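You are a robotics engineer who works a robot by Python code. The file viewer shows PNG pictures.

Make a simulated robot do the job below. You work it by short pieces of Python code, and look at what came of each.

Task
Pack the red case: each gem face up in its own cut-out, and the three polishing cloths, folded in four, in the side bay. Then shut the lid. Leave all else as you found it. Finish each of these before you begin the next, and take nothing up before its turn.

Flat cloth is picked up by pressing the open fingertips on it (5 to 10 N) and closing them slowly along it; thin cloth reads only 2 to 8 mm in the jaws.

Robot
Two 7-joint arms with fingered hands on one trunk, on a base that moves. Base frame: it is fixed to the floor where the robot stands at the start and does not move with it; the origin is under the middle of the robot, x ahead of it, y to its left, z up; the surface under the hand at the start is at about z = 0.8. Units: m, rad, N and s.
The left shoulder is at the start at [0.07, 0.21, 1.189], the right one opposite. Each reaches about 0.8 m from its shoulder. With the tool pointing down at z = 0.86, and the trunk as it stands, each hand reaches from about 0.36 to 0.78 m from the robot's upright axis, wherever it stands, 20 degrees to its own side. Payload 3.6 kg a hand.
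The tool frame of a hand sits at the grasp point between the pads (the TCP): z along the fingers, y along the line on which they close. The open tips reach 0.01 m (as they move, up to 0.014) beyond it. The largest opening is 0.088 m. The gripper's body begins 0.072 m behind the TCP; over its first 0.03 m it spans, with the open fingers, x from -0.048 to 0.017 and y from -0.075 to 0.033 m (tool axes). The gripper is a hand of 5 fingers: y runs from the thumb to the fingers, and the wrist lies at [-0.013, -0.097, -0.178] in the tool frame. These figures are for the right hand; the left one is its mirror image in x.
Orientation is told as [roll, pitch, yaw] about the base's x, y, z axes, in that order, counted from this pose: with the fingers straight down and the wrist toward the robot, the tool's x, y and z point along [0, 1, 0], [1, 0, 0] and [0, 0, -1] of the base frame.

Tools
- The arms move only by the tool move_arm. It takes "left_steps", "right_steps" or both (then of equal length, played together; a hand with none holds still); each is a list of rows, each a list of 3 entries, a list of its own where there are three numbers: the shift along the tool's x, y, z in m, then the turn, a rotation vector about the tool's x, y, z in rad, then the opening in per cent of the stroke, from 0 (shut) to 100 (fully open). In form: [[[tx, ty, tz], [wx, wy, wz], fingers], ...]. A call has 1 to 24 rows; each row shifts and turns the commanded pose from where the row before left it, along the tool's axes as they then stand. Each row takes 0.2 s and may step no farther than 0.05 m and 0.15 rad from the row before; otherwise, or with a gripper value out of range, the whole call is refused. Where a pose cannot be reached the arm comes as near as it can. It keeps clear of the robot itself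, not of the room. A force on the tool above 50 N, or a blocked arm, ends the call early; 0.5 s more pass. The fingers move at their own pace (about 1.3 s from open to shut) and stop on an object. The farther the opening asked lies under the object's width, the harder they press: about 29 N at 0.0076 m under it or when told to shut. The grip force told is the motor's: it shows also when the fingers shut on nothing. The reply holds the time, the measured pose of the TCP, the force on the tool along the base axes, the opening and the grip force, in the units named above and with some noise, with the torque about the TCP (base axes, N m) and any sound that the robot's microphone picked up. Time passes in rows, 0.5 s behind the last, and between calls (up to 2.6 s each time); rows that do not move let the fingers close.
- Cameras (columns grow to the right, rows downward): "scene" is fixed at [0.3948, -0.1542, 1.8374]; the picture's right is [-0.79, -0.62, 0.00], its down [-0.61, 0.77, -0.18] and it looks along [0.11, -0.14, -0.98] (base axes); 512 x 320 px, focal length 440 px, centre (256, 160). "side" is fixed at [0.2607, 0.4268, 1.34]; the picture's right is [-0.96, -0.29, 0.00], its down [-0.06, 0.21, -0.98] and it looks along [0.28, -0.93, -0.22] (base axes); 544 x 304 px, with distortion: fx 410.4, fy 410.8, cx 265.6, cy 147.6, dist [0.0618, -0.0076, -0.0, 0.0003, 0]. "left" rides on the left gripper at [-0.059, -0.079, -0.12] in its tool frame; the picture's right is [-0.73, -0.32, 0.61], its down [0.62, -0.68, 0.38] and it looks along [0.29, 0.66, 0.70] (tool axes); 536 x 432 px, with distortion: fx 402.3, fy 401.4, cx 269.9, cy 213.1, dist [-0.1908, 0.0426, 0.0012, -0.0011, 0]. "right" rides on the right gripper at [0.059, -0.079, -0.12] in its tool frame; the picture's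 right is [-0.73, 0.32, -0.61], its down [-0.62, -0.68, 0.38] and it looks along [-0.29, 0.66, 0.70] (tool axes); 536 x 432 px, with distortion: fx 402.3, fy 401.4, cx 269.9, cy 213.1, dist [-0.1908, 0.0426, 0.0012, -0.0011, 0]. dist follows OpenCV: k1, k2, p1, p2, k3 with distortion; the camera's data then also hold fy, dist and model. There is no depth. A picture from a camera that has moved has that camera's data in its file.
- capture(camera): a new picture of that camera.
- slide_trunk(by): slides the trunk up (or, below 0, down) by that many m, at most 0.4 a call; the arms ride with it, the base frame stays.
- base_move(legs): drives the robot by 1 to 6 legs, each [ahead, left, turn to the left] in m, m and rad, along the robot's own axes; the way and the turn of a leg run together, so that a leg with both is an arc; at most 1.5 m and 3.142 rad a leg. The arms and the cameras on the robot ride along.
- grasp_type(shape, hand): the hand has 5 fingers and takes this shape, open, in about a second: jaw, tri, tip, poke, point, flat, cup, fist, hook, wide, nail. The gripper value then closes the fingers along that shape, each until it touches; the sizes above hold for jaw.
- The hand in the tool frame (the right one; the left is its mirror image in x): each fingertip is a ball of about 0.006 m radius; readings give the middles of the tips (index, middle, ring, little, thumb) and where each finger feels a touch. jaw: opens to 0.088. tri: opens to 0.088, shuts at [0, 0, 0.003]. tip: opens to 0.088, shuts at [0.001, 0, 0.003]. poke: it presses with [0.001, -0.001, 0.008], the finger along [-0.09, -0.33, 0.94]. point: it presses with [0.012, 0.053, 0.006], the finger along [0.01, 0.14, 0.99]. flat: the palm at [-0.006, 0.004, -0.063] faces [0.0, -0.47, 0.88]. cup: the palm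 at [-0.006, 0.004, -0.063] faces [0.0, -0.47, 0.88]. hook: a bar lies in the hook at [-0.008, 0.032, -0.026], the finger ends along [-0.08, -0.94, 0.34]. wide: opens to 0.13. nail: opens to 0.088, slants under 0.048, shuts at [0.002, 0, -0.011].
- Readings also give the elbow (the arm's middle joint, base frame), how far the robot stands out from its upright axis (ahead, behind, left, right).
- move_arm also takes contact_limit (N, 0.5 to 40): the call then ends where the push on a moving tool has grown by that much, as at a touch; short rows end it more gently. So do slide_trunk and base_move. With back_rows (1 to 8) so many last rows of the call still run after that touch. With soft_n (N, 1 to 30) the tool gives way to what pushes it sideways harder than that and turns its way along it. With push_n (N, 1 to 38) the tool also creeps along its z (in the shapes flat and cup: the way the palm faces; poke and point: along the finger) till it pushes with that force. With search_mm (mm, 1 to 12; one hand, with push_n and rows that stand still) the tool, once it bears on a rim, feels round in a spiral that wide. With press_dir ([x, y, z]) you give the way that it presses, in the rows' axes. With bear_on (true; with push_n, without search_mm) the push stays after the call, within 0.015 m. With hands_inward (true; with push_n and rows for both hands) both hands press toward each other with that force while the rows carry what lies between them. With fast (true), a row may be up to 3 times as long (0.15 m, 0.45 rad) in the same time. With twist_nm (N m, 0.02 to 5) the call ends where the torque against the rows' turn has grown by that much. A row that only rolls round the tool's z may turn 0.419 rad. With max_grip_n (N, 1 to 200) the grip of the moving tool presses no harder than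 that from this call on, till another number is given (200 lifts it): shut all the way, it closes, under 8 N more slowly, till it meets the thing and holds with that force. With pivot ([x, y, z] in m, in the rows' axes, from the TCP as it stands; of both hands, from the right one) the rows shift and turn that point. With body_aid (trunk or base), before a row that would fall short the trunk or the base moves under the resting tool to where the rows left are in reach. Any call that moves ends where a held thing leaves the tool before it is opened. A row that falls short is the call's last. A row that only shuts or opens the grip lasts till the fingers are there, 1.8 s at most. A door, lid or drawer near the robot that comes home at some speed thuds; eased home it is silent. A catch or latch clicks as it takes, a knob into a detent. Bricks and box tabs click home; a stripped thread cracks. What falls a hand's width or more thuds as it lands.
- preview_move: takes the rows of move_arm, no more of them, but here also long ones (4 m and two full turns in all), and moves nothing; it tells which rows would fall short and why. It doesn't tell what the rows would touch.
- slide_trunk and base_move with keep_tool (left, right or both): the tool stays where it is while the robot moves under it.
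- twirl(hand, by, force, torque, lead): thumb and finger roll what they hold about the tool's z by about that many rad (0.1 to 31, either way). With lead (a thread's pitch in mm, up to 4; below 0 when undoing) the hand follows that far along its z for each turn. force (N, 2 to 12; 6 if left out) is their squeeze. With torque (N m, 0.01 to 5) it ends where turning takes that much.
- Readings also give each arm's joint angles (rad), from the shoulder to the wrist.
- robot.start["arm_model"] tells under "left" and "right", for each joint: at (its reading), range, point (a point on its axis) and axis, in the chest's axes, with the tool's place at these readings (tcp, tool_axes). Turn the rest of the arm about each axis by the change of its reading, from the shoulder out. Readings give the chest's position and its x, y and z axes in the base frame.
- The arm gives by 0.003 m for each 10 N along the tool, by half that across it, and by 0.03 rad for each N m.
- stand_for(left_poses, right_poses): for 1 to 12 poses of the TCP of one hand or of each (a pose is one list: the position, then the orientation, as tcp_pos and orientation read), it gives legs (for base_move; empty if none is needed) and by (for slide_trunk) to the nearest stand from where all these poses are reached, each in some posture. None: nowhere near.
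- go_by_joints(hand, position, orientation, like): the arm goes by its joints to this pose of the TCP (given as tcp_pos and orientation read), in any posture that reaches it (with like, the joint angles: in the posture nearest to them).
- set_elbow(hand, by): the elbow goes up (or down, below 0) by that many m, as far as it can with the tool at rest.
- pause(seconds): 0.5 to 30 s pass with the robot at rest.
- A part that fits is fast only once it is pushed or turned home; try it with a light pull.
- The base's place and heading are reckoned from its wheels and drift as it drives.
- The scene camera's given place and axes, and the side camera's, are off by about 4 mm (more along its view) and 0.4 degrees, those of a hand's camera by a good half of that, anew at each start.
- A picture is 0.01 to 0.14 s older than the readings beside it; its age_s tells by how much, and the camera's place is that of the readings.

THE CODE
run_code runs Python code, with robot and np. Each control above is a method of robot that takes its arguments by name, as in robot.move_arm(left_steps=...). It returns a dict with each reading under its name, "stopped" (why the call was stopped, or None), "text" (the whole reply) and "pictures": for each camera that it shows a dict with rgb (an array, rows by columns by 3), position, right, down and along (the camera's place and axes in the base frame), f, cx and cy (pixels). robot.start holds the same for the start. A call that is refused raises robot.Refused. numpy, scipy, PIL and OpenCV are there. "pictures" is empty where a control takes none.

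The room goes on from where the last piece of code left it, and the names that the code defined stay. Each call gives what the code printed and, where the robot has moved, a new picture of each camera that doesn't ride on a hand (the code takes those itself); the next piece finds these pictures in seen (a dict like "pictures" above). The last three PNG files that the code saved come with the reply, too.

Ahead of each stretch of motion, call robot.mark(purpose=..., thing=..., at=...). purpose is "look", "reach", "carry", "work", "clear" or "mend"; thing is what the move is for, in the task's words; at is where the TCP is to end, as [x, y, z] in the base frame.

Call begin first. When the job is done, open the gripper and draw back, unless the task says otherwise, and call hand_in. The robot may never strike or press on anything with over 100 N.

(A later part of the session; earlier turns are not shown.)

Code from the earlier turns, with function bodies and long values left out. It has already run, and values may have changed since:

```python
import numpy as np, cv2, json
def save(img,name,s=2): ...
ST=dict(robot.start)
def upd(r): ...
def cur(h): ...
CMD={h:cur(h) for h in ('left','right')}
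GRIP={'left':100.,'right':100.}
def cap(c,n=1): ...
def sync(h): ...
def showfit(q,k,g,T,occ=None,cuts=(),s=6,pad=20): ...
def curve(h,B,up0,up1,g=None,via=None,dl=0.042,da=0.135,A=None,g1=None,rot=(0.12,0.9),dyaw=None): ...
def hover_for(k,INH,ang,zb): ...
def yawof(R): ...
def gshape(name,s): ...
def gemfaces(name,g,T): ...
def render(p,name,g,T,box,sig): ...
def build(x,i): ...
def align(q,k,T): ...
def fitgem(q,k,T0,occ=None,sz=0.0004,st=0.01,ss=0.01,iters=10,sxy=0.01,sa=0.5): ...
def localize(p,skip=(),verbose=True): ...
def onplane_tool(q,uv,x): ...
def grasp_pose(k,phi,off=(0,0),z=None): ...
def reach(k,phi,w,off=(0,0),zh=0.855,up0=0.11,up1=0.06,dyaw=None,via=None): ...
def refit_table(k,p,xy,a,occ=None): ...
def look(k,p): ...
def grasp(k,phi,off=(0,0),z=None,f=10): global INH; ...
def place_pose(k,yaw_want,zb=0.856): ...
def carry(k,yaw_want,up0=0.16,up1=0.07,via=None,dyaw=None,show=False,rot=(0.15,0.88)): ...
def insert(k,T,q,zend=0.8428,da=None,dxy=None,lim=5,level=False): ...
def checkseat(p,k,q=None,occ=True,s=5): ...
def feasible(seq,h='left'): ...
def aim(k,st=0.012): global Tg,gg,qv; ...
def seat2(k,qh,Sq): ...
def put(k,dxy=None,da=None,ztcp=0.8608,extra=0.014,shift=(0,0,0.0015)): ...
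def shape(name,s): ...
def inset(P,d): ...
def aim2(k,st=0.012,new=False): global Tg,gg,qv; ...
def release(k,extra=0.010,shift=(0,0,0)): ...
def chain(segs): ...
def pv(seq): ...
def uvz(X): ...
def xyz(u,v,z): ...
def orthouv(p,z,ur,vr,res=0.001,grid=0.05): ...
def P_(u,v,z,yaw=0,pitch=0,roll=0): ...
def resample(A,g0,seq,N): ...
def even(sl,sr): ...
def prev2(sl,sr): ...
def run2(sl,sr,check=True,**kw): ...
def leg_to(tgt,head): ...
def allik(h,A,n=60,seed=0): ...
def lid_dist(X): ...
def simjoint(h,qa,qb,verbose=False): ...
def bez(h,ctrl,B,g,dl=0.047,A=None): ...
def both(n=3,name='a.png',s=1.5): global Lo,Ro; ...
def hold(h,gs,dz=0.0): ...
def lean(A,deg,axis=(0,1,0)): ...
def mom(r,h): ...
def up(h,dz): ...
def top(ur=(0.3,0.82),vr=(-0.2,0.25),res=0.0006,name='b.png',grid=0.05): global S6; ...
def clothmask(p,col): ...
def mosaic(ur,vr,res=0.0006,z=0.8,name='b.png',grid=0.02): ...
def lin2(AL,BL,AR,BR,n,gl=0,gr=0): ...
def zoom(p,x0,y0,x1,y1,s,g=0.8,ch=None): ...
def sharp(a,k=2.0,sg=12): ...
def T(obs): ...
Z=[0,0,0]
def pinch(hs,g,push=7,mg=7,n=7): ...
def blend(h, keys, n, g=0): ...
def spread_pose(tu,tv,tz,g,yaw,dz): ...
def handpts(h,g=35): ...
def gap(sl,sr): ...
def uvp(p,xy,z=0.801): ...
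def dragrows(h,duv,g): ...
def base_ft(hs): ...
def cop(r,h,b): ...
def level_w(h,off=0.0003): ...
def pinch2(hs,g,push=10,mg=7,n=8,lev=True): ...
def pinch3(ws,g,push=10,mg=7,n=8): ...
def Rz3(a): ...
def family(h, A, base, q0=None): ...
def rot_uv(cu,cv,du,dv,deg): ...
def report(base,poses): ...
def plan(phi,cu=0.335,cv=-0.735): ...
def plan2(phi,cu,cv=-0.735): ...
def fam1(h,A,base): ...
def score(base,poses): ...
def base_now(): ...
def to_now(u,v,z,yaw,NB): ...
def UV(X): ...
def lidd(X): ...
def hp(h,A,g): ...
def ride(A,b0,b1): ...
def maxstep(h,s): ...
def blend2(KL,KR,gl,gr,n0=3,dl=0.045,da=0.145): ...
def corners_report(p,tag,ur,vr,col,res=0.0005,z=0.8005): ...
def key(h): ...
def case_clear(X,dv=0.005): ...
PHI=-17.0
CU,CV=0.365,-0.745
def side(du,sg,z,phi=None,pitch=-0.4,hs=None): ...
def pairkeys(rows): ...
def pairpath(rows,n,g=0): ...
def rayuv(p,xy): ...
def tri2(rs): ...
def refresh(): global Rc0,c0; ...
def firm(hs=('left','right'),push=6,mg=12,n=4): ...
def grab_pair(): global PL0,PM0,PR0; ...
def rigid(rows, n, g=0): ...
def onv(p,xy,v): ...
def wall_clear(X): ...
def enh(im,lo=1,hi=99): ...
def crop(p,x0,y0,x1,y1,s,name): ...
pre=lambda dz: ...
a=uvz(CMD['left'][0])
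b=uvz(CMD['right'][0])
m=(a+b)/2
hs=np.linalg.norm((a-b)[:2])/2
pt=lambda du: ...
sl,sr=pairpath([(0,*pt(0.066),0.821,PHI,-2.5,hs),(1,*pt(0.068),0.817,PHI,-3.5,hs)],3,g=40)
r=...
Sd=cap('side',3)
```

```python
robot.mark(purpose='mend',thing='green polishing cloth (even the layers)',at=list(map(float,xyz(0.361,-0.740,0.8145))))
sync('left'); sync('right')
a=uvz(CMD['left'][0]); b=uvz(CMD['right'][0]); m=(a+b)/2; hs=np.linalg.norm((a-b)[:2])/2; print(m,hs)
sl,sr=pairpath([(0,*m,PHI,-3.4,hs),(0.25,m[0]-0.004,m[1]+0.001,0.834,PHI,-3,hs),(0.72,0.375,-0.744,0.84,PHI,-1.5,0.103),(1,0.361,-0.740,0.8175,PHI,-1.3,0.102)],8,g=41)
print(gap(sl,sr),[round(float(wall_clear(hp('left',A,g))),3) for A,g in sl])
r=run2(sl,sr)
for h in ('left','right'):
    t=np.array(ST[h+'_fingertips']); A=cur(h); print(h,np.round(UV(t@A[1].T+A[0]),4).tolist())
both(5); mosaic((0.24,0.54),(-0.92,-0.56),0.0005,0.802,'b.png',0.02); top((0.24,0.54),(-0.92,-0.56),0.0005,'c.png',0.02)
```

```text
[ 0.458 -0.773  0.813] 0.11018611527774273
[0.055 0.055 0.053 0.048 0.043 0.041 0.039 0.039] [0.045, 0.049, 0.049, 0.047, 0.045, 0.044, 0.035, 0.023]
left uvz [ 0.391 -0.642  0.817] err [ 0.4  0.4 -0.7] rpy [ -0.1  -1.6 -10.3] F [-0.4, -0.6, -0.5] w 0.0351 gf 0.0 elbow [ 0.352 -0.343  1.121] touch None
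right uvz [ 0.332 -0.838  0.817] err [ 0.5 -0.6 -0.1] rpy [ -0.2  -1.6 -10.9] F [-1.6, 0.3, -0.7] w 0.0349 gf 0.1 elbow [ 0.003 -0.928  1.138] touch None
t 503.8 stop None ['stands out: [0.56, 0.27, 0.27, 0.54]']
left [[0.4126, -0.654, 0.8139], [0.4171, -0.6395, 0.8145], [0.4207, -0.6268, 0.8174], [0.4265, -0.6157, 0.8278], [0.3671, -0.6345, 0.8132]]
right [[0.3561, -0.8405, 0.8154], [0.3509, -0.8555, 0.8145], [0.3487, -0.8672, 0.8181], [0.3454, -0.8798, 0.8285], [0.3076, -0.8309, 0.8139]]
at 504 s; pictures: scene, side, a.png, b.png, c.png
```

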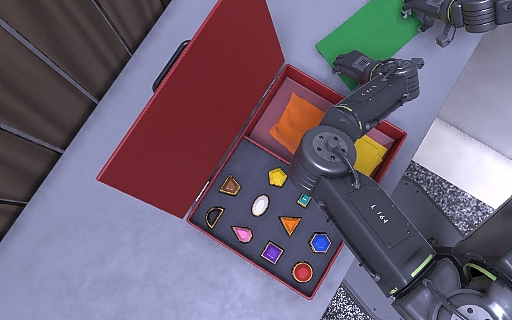

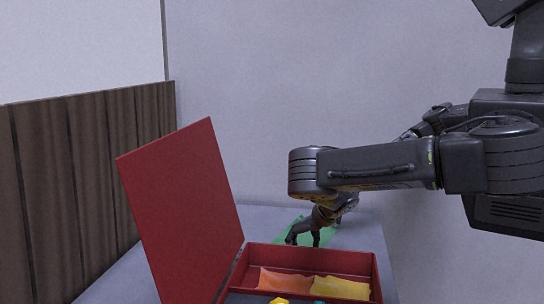

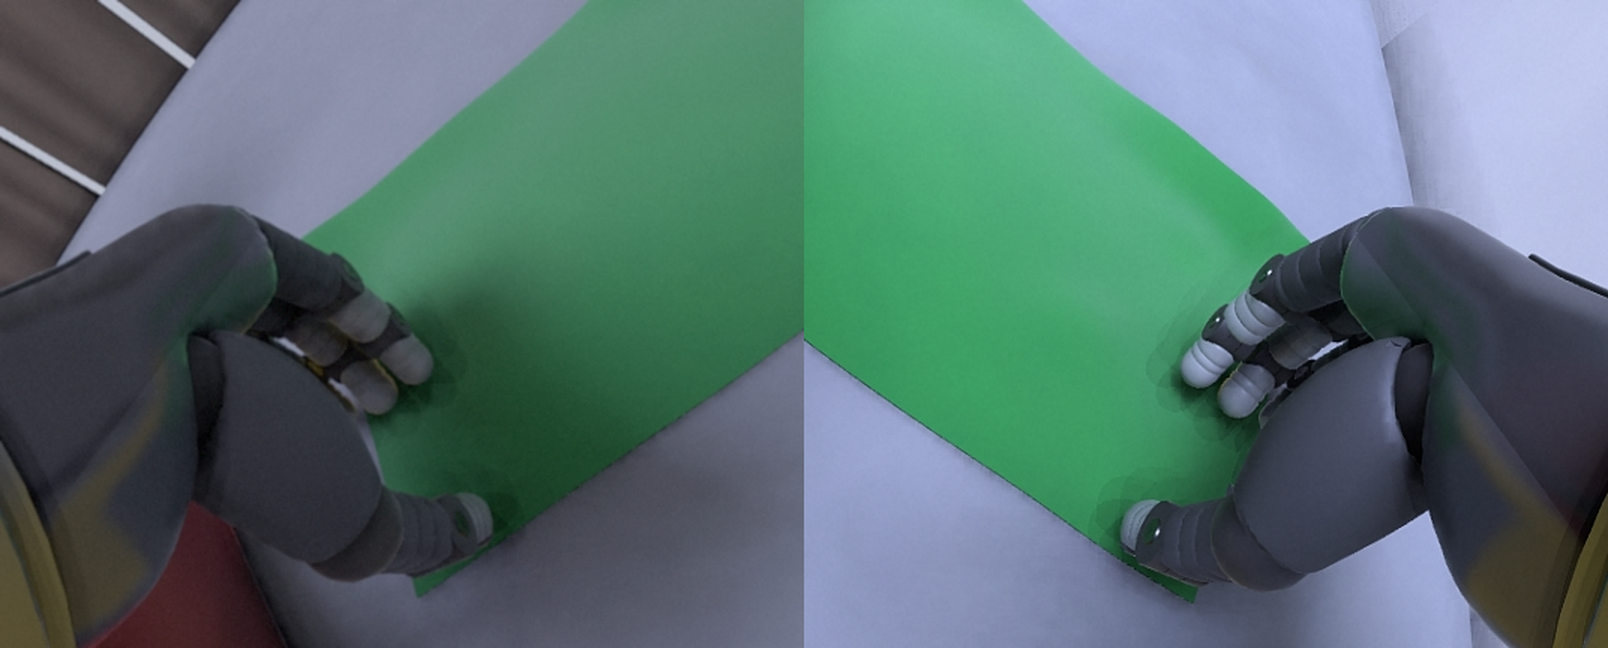

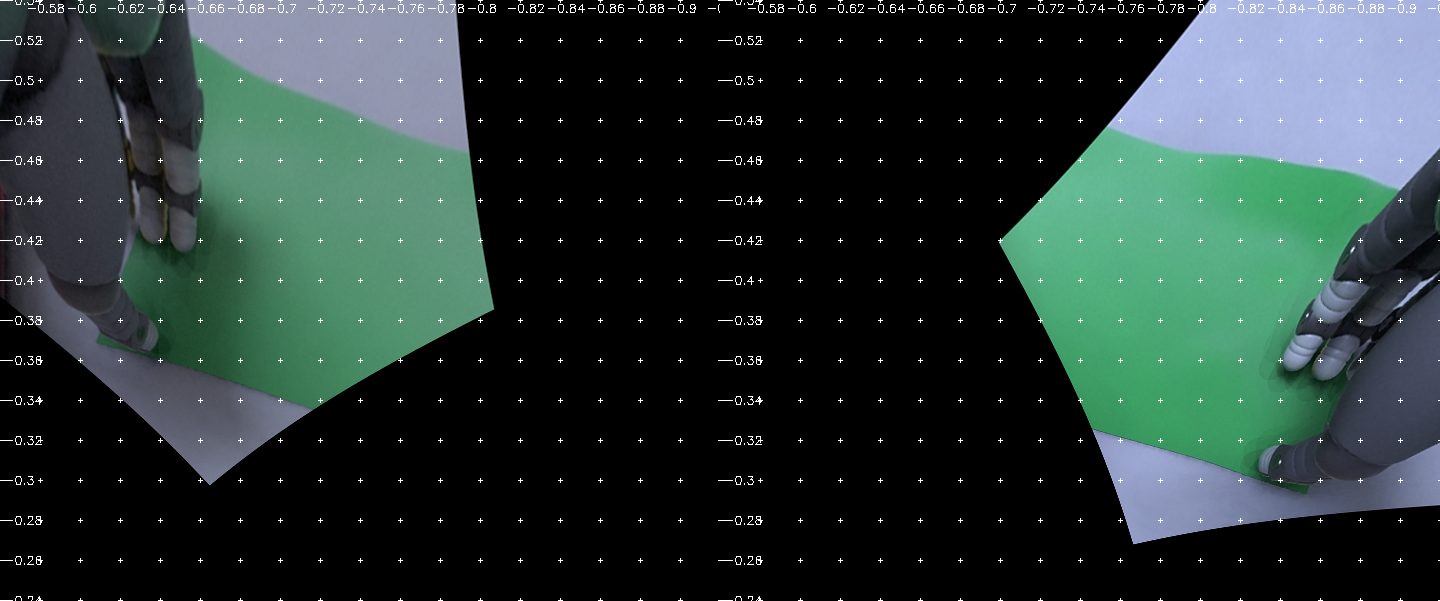

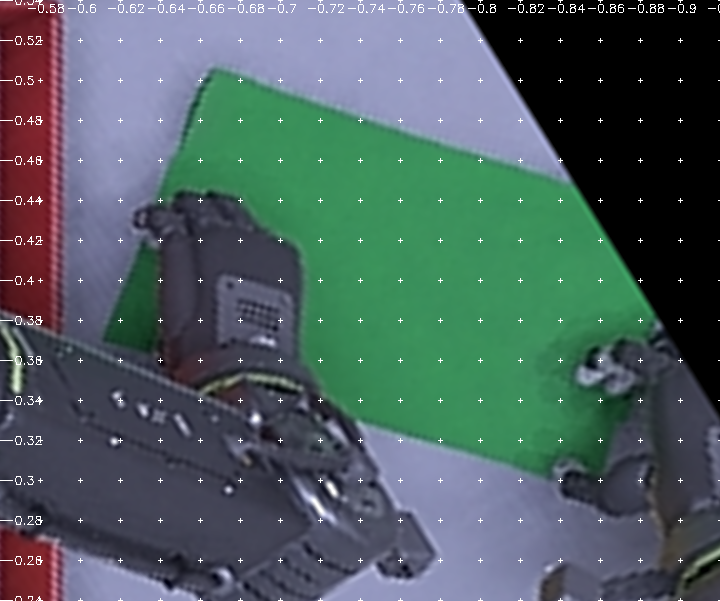

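```python
print(ST['time'], np.round(key('left'),3), np.round(key('right'),3))
robot.mark(purpose='mend',thing='green polishing cloth (even the layers)',at=list(map(float,xyz(0.361,-0.740,0.811))))
r=pinch3({'left':0.0,'right':0.0},41,push=8,mg=7,n=7)
both(3); top((0.24,0.54),(-0.92,-0.56),0.0005,'c.png',0.02)
```

```text
503.8 [  0.391  -0.642   0.818 -17.     -1.3  ] [  0.331  -0.838   0.818 -17.     -1.3  ]
left pressed None [ 0.391 -0.643  0.811] [-0.9, -0.5, 8.1] tips z [0.8078, 0.8083, 0.8114, 0.8217, 0.8083] y [0.0237, 0.0238, 0.0238, 0.0264, -0.0252]
right pressed None [ 0.332 -0.837  0.811] [-2.7, 0.4, 6.6] tips z [0.8087, 0.8076, 0.8114, 0.8219, 0.8087] y [0.024, 0.0242, 0.025, 0.0259, -0.0247]
left shut None [ 0.391 -0.643  0.811] [-0.6, -1.3, 9.7] 0.0 6.9 gaps [0.014 0.016] [[-0.0047, 0.0017, 0.0029], [0.0096, 0.0013, 0.0032], [0.023, -0.0025, 0.0015], [0.0354, 0.0006, -0.01], [-0.0007, -0.0114, 0.0032]]
right shut None [ 0.333 -0.836  0.812] [-1.7, 0.5, 10.1] 0.0 7.1 gaps [0.013 0.014] [[0.0048, 0.0009, 0.0026], [-0.0094, 0.0014, 0.0039], [-0.0234, -0.0013, 0.0006], [-0.036, 0.0002, -0.0103], [-0.0012, -0.0104, 0.0043]]
at 508 s; pictures: scene, side, a.png, c.png
```

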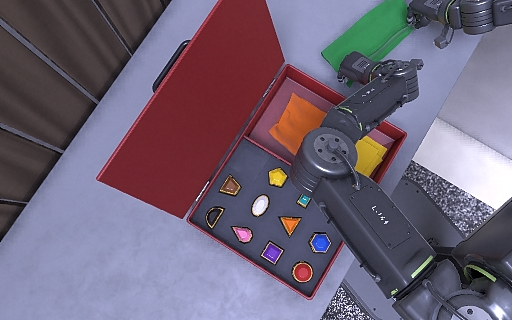

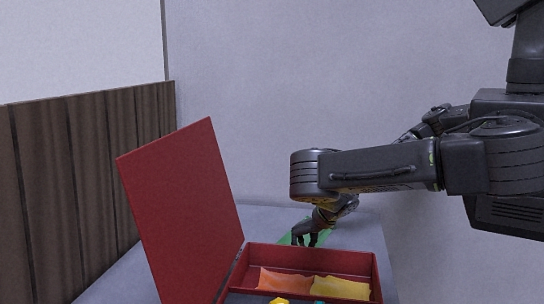

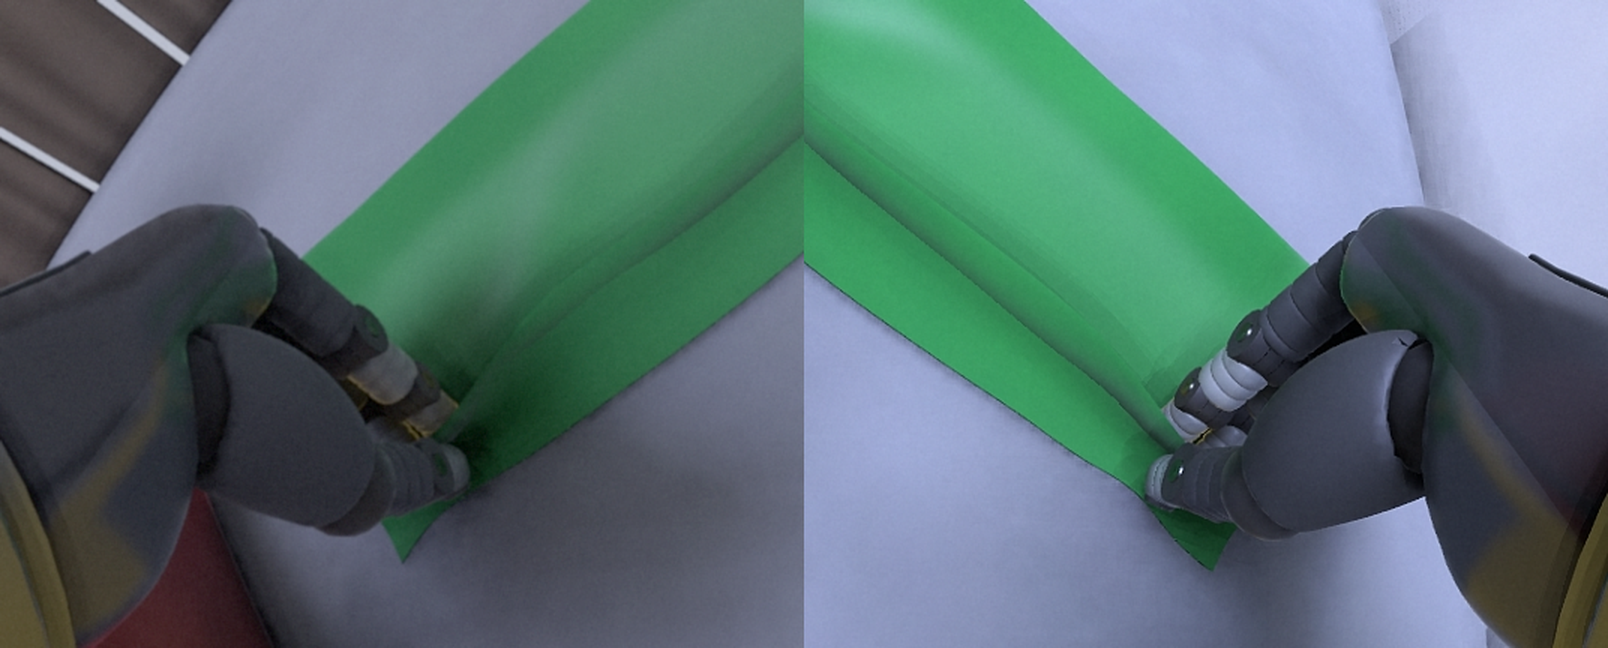

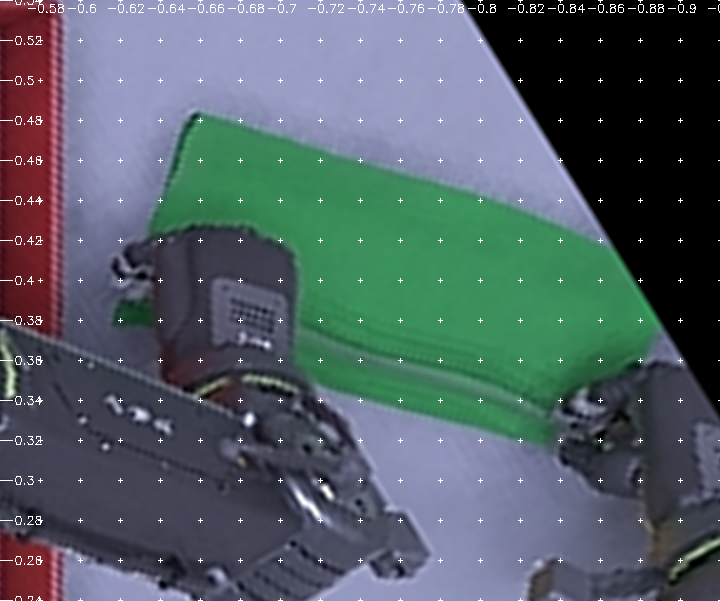

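```python
sync('left'); sync('right')
a=uvz(CMD['left'][0]); b=uvz(CMD['right'][0]); m=(a+b)/2; hs=np.linalg.norm((a-b)[:2])/2; print(m,hs)
AX=np.array([np.cos(np.radians(PHI)),np.sin(np.radians(PHI))]); M0=m[:2].copy()
q=lambda d:M0+AX*d
sl,sr=pairpath([(0,*m,PHI,-1.3,hs),(0.35,*q(0.001),0.822,PHI,-1.3,hs),(1,*q(0.02),0.846,PHI,-1.3,hs)],4,g=0)
r=run2(sl,sr,max_grip_n=10)
both(4); mosaic((0.24,0.54),(-0.92,-0.56),0.0005,0.802,'b.png',0.02); top((0.24,0.54),(-0.92,-0.56),0.0005,'c.png',0.02)
```

```text
[ 0.362 -0.74   0.812] 0.10126722075775564
left uvz [ 0.411 -0.648  0.842] err [ 0.5  0.1 -3.7] rpy [  0.   -1.  -10.6] F [-0.6, -0.7, -0.2] w 0.0 gf 10.6 elbow [ 0.356 -0.34   1.133] touch None
right uvz [ 0.351 -0.844  0.841] err [-0.7 -1.5 -4.6] rpy [ -0.1  -1.3 -10.5] F [-1.0, 0.7, -0.7] w 0.0 gf 10.0 elbow [ 0.01  -0.929  1.148] touch None
t 509.3 stop None ['stands out: [0.56, 0.27, 0.27, 0.54]']
at 510 s; pictures: scene, side, a.png, b.png, c.png
```

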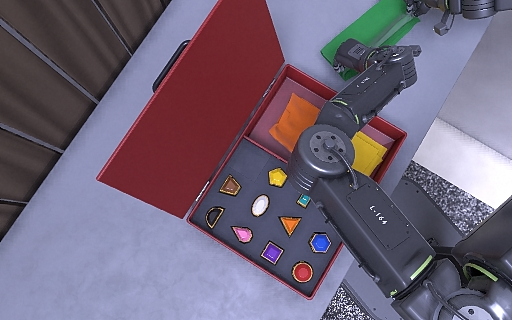

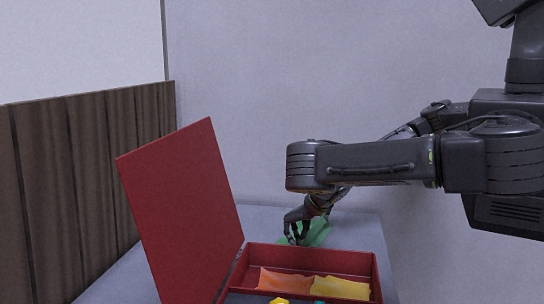

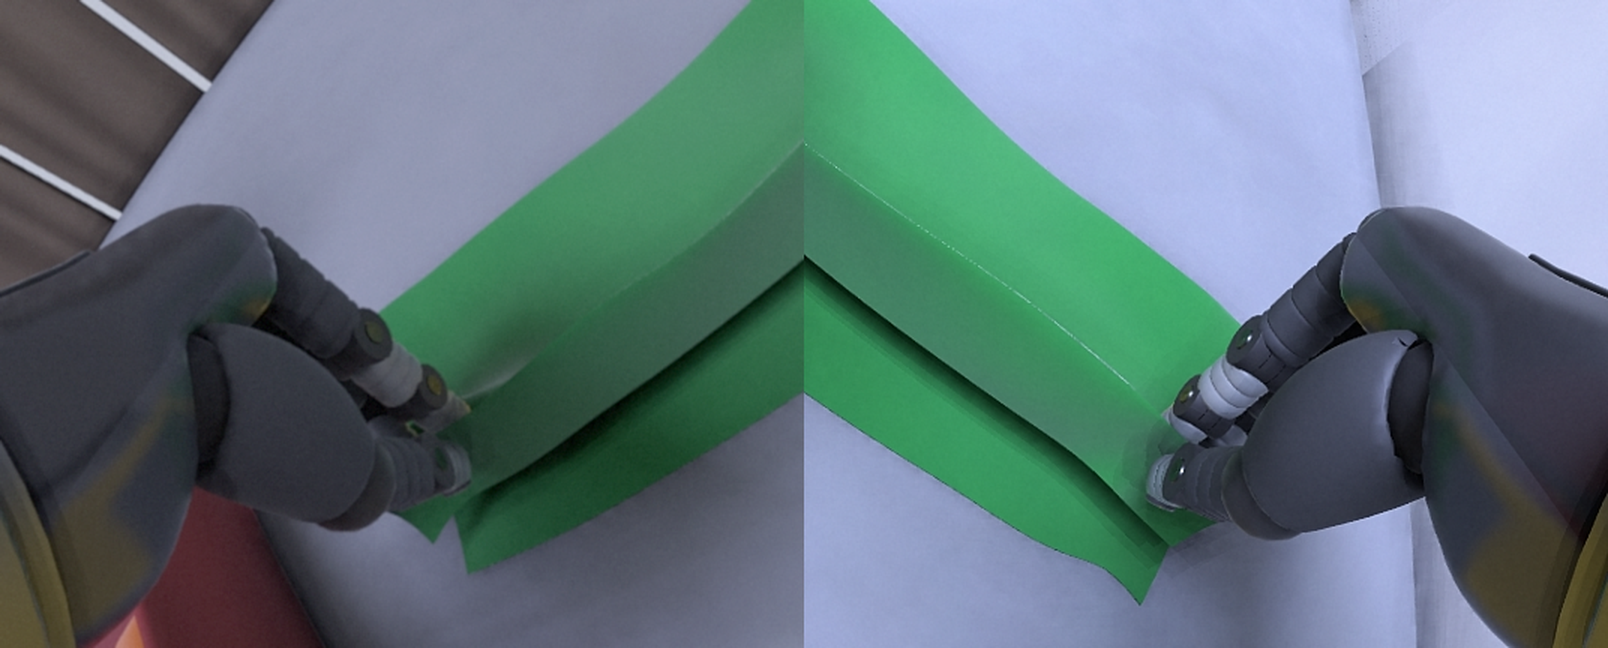

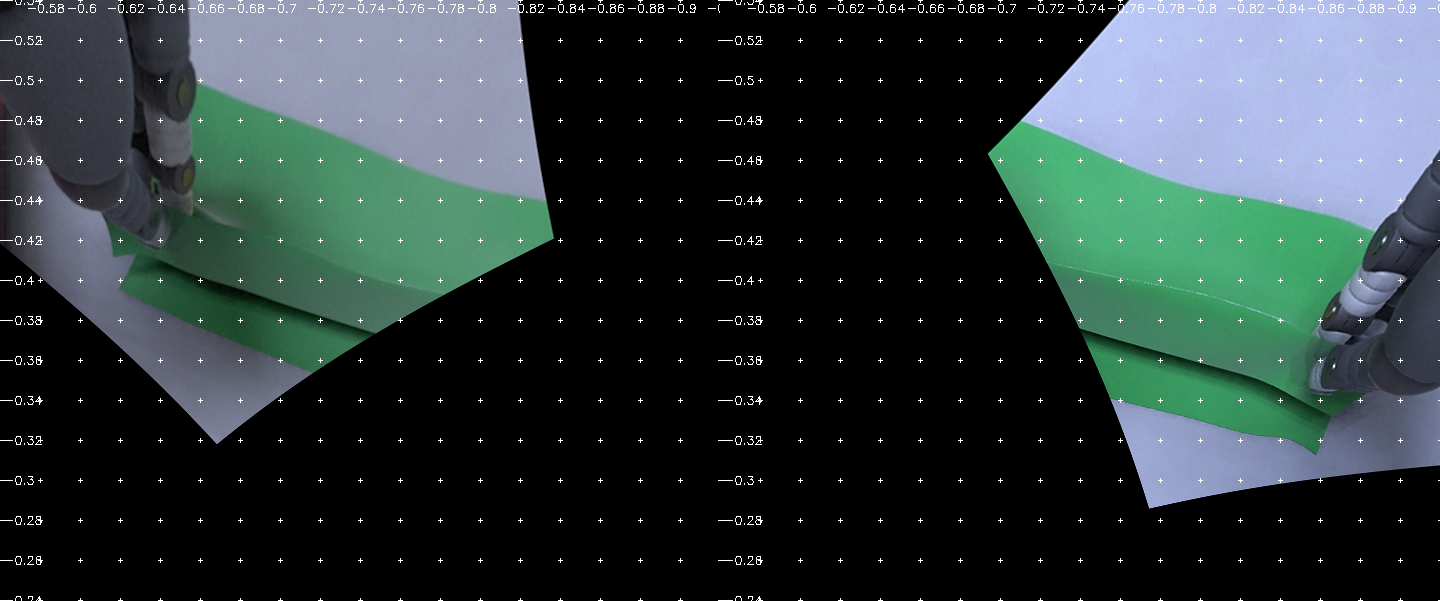

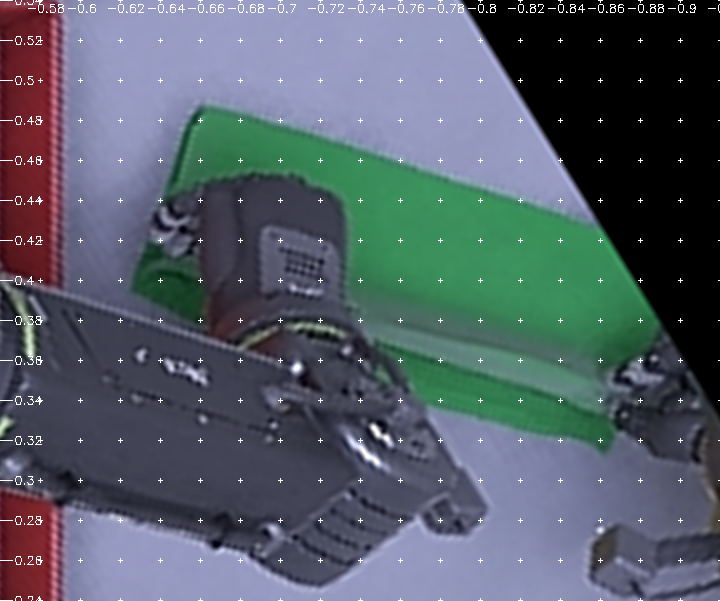

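```python
sync('left'); sync('right')
kl=key('left'); kr=key('right'); NX=np.array([-AX[1],AX[0]])
def at(k,d):
    p=np.array(k[:2]); return p+AX*(d-(p-M0)@AX)
KL=[(0,*kl),(0.55,*at(kl,0.0135),0.824,PHI,-1.8),(1,*at(kl,0.013),0.8135,PHI,-1.8)]
KR=[(0,*kr),(0.55,*at(kr,0.0095),0.824,PHI,-1.8),(1,*at(kr,0.009),0.8135,PHI,-1.8)]
sl,sr=blend2(KL,KR,0,0,n0=4)
r=run2(sl,sr)
r=upd(robot.move_arm(left_steps=[[Z,Z,0]]*3,right_steps=[[Z,Z,0]]*3,push_n=5,bear_on=True)); sync('left'); sync('right')
print(r['stopped'],[(uvz(r[h+'_tcp_pos']),r[h+'_force']) for h in ('left','right')])
both(3); top((0.24,0.54),(-0.92,-0.56),0.0005,'c.png',0.02)
```

```text
left uvz [ 0.404 -0.646  0.814] err [-0.2 -0.2  0.4] rpy [  0.   -2.  -10.6] F [-0.5, -2.0, 1.4] w 0.0 gf 9.8 elbow [ 0.351 -0.344  1.118] touch None
right uvz [ 0.341 -0.84   0.814] err [0.2 0.5 0. ] rpy [  0.3  -1.6 -10.5] F [-1.7, 1.8, 1.2] w 0.0 gf 10.3 elbow [ 0.008 -0.927  1.134] touch None
t 511.4 stop None ['stands out: [0.55, 0.27, 0.27, 0.54]']
None [(array([ 0.404, -0.647,  0.813]), [-0.2, -1.2, 2.8]), (array([ 0.341, -0.84 ,  0.813]), [-1.6, 1.2, 3.3])]
at 512 s; pictures: scene, side, a.png, c.png
```

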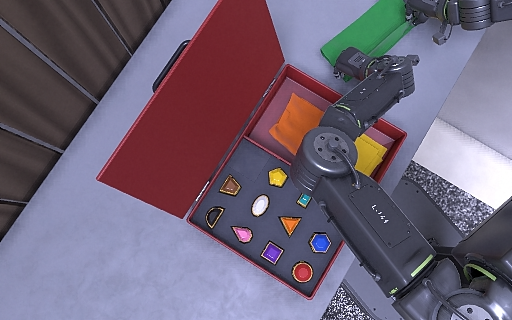

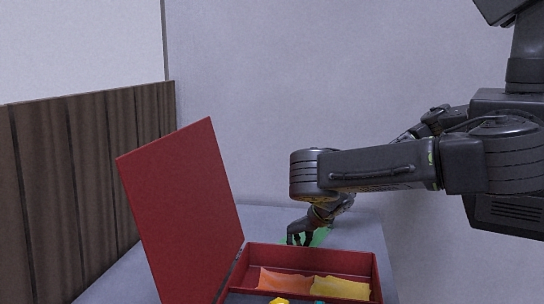

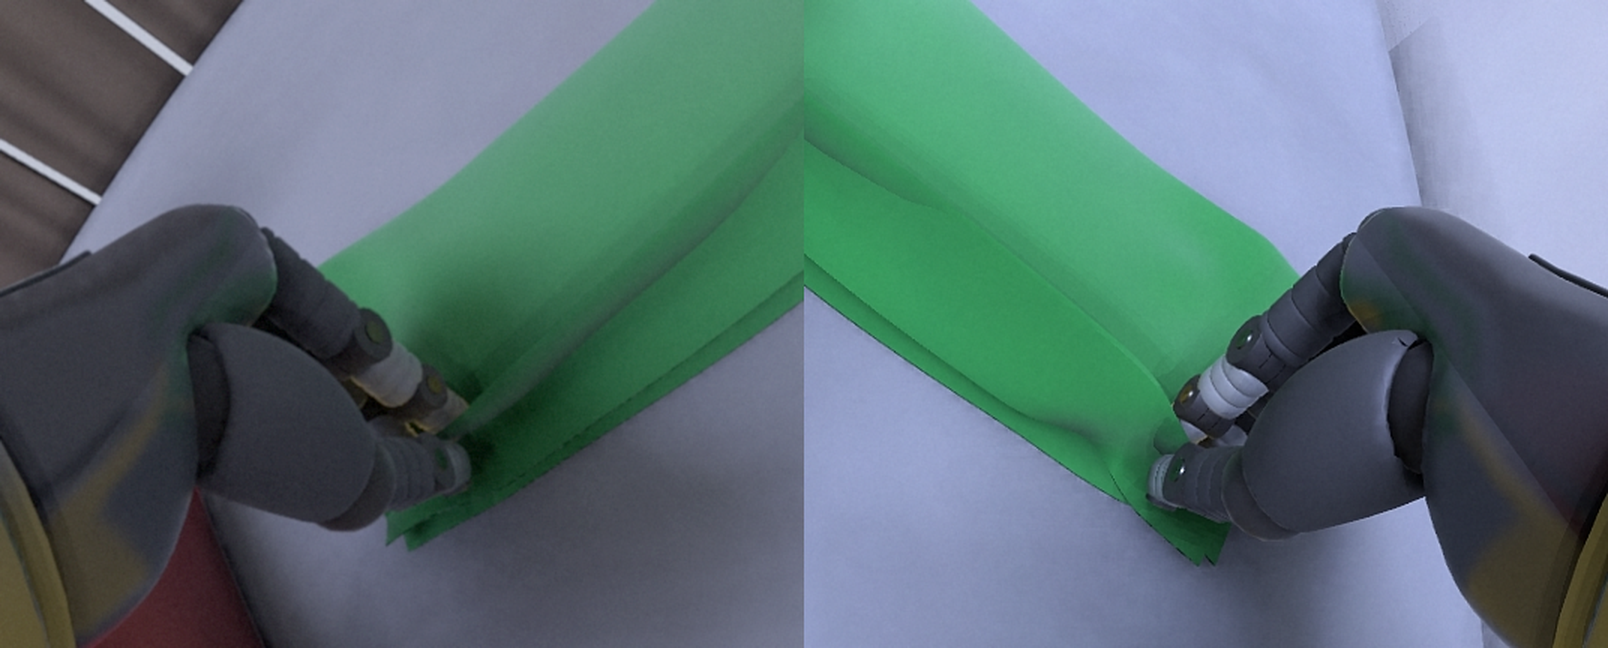

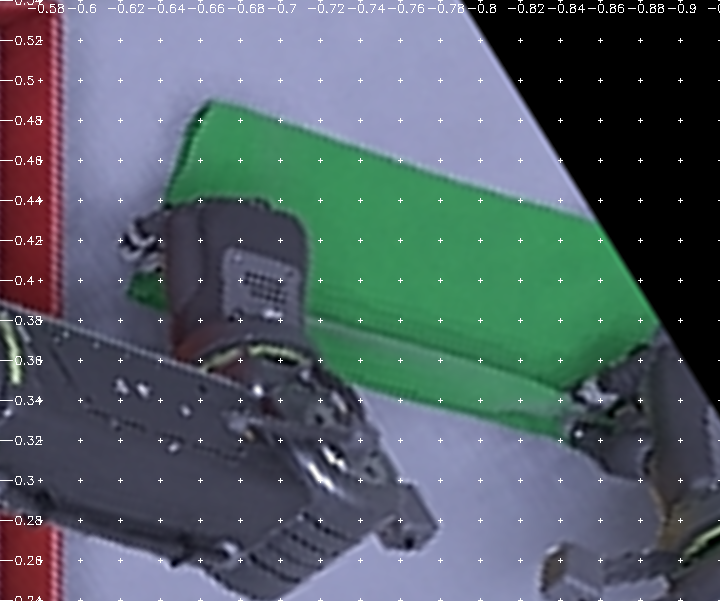

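```python
rows=[[Z,Z,g] for g in (12,22,32,42,42,42)]
r=upd(robot.move_arm(left_steps=rows,right_steps=rows,push_n=5)); sync('left'); sync('right'); GRIP['left']=GRIP['right']=42
print(r['stopped'],[(uvz(r[h+'_tcp_pos']),r[h+'_force'],r[h+'_grip_width'],np.array(r[h+'_fingertips'])[:,1].tolist()) for h in ('left','right')])
both(3); top((0.24,0.54),(-0.92,-0.56),0.0005,'c.png',0.02); Sd=cap('side',3); save(Sd['rgb'][190:280,230:390],'b.png',7)
```

```text
None [(array([ 0.404, -0.646,  0.812]), [0.3, -1.2, 5.4], 0.0347, [0.0237, 0.0249, 0.0255, 0.0268, -0.0233]), (array([ 0.341, -0.84 ,  0.81 ]), [-0.3, -0.1, 3.3], 0.0272, [0.0156, 0.0199, 0.0141, 0.0165, -0.0152])]
at 516 s; pictures: scene, side, a.png, c.png, b.png
```

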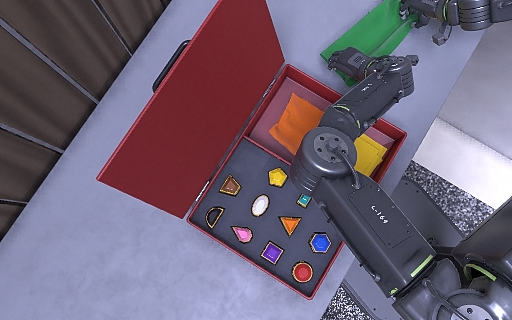

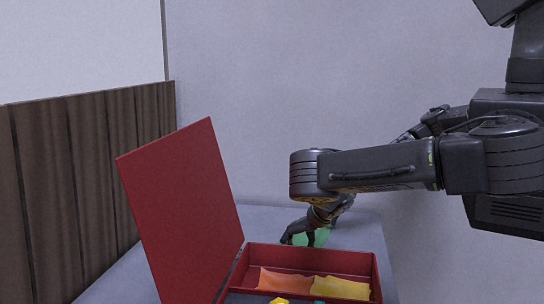

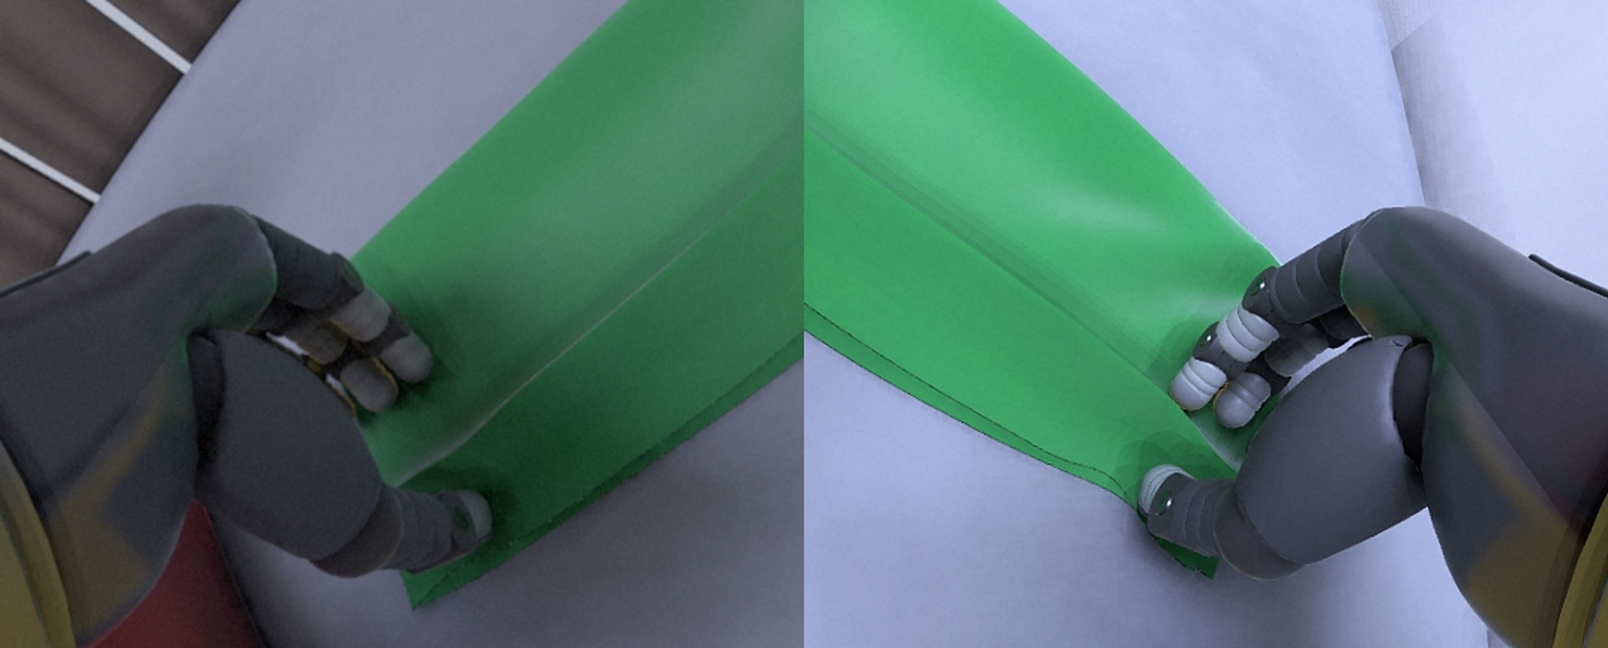

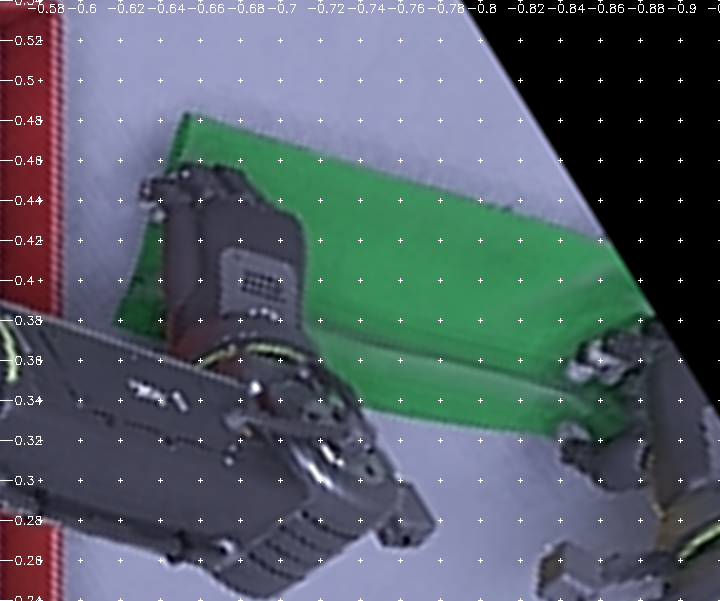

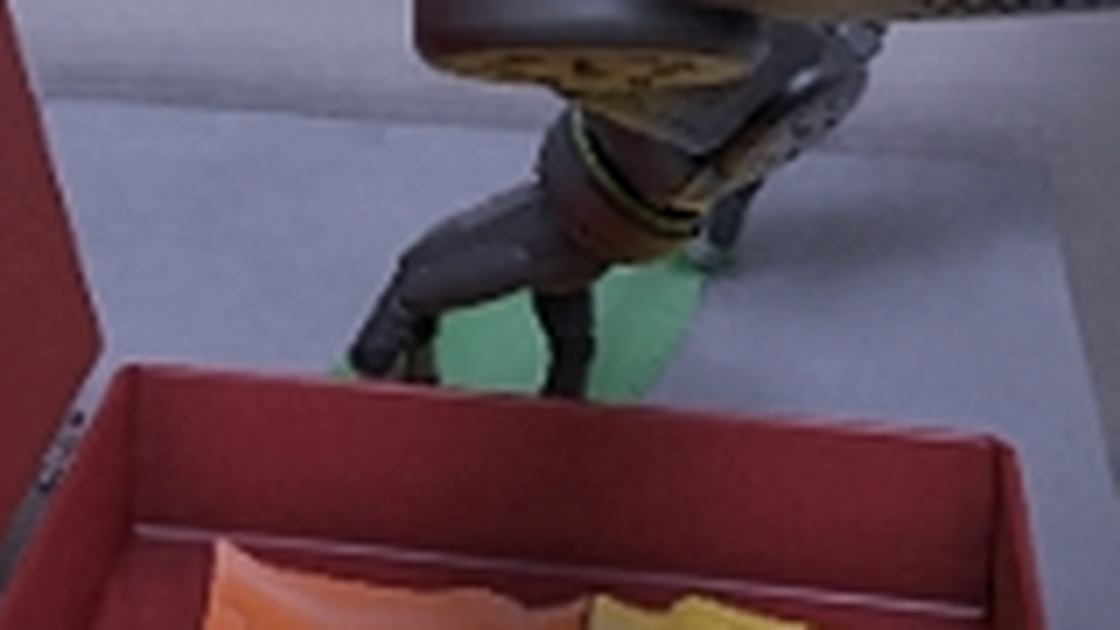

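```python
rows=[[Z,Z,64]]*5
r=upd(robot.move_arm(left_steps=rows,right_steps=rows,push_n=3)); sync('left'); sync('right'); GRIP['left']=GRIP['right']=64
print(r['stopped'],[(uvz(r[h+'_tcp_pos']),r[h+'_force'],r[h+'_grip_width'],np.array(r[h+'_fingertips'])[:,1].tolist()) for h in ('left','right')])
both(3); top((0.24,0.54),(-0.92,-0.56),0.0005,'c.png',0.02)
```

```text
None [(array([ 0.403, -0.646,  0.812]), [-1.4, -0.5, 2.2], 0.0608, [0.0343, 0.0344, 0.0343, 0.0357, -0.0376]), (array([ 0.341, -0.84 ,  0.811]), [-0.9, 0.5, 1.8], 0.059, [0.0336, 0.0342, 0.0354, 0.0336, -0.0396])]
at 518 s; pictures: scene, side, a.png, c.png
```

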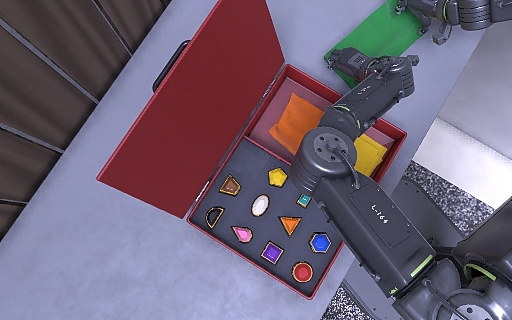

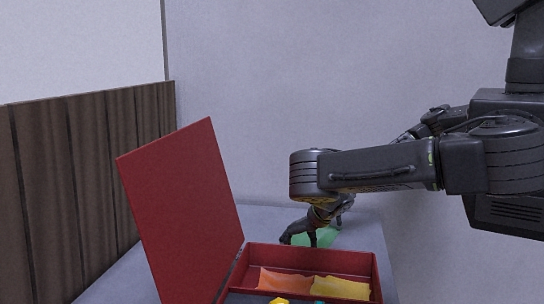

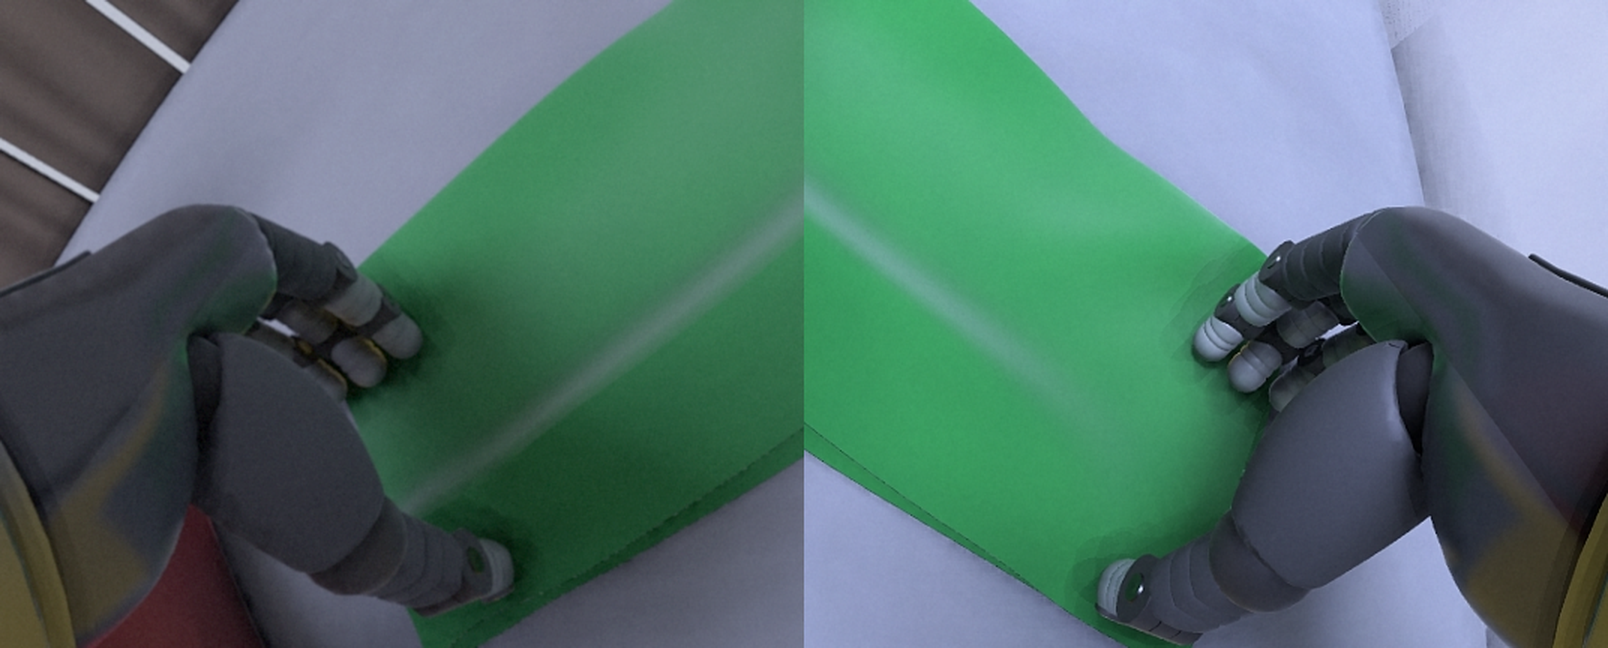

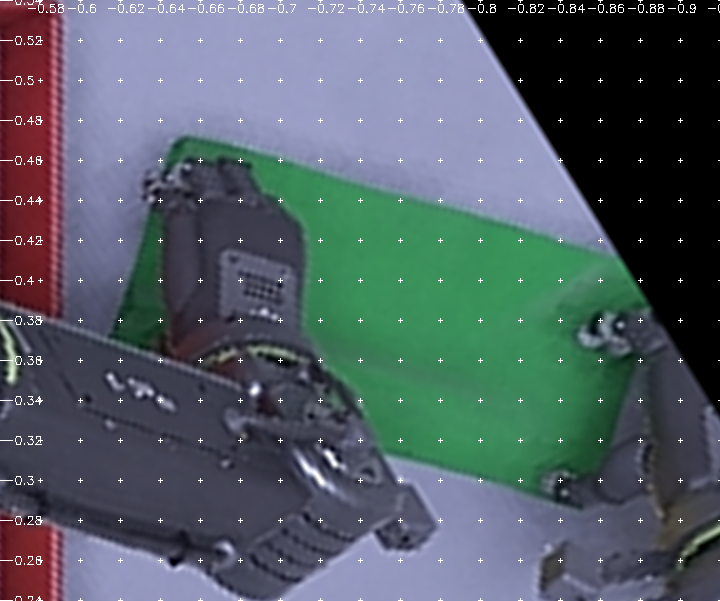

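```python
robot.mark(purpose='reach',thing='green polishing cloth (second fold)',at=list(map(float,xyz(0.378,-0.745,0.815))))
kl=key('left'); kr=key('right')
KL=[(0,*kl),(0.16,kl[0],kl[1],0.845,-20,-1),(0.6,0.358,-0.66,0.89,-68,0),(1,0.338,-0.705,0.885,-106,-0.4)]
KR=[(0,*kr),(0.16,kr[0],kr[1],0.845,-14,-1),(0.6,0.392,-0.835,0.89,34,0),(1,0.418,-0.778,0.885,73,-0.4)]
sl,sr=blend2(KL,KR,58,58,n0=9)
sl=[(A,64 if i<2 else 58) for i,(A,g) in enumerate(sl)]; sr=[(A,64 if i<2 else 58) for i,(A,g) in enumerate(sr)]
g=gap(sl,sr); wc=[round(float(wall_clear(hp('left',A,gg))),3) for A,gg in sl]; print(len(sl),g,wc)
if g.min()>0.015 and min(wc)>0.012:
    r=run2(sl,sr)
    both(4); mosaic((0.26,0.52),(-0.92,-0.56),0.0005,0.803,'b.png',0.02); top((0.24,0.52),(-0.92,-0.56),0.0005,'c.png',0.02)
```

```text
17 [0.041 0.045 0.05  0.059 0.072 0.089 0.11  0.104 0.099 0.097 0.089 0.073 0.057 0.043 0.033 0.03  0.029] [0.031, 0.042, 0.05, 0.053, 0.051, 0.048, 0.046, 0.045, 0.046, 0.048, 0.05, 0.055, 0.061, 0.069, 0.075, 0.081, 0.089]
left uvz [ 0.338 -0.705  0.884] err [ 0.2 -0.  -1.2] rpy [  0.1  -0.4 -99.6] F [0.1, 0.4, 0.3] w 0.0511 gf 0.0 elbow [ 0.361 -0.335  1.15 ] touch None
right uvz [ 0.418 -0.778  0.884] err [ 0.1  0.3 -0.9] rpy [-0.2 -0.5 79.3] F [0.3, 0.2, 0.5] w 0.0499 gf 0.0 elbow [ 0.117 -0.877  1.139] touch None
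t 522.1 stop None ['stands out: [0.63, 0.27, 0.27, 0.45]']
at 522 s; pictures: scene, side, a.png, b.png, c.png
```

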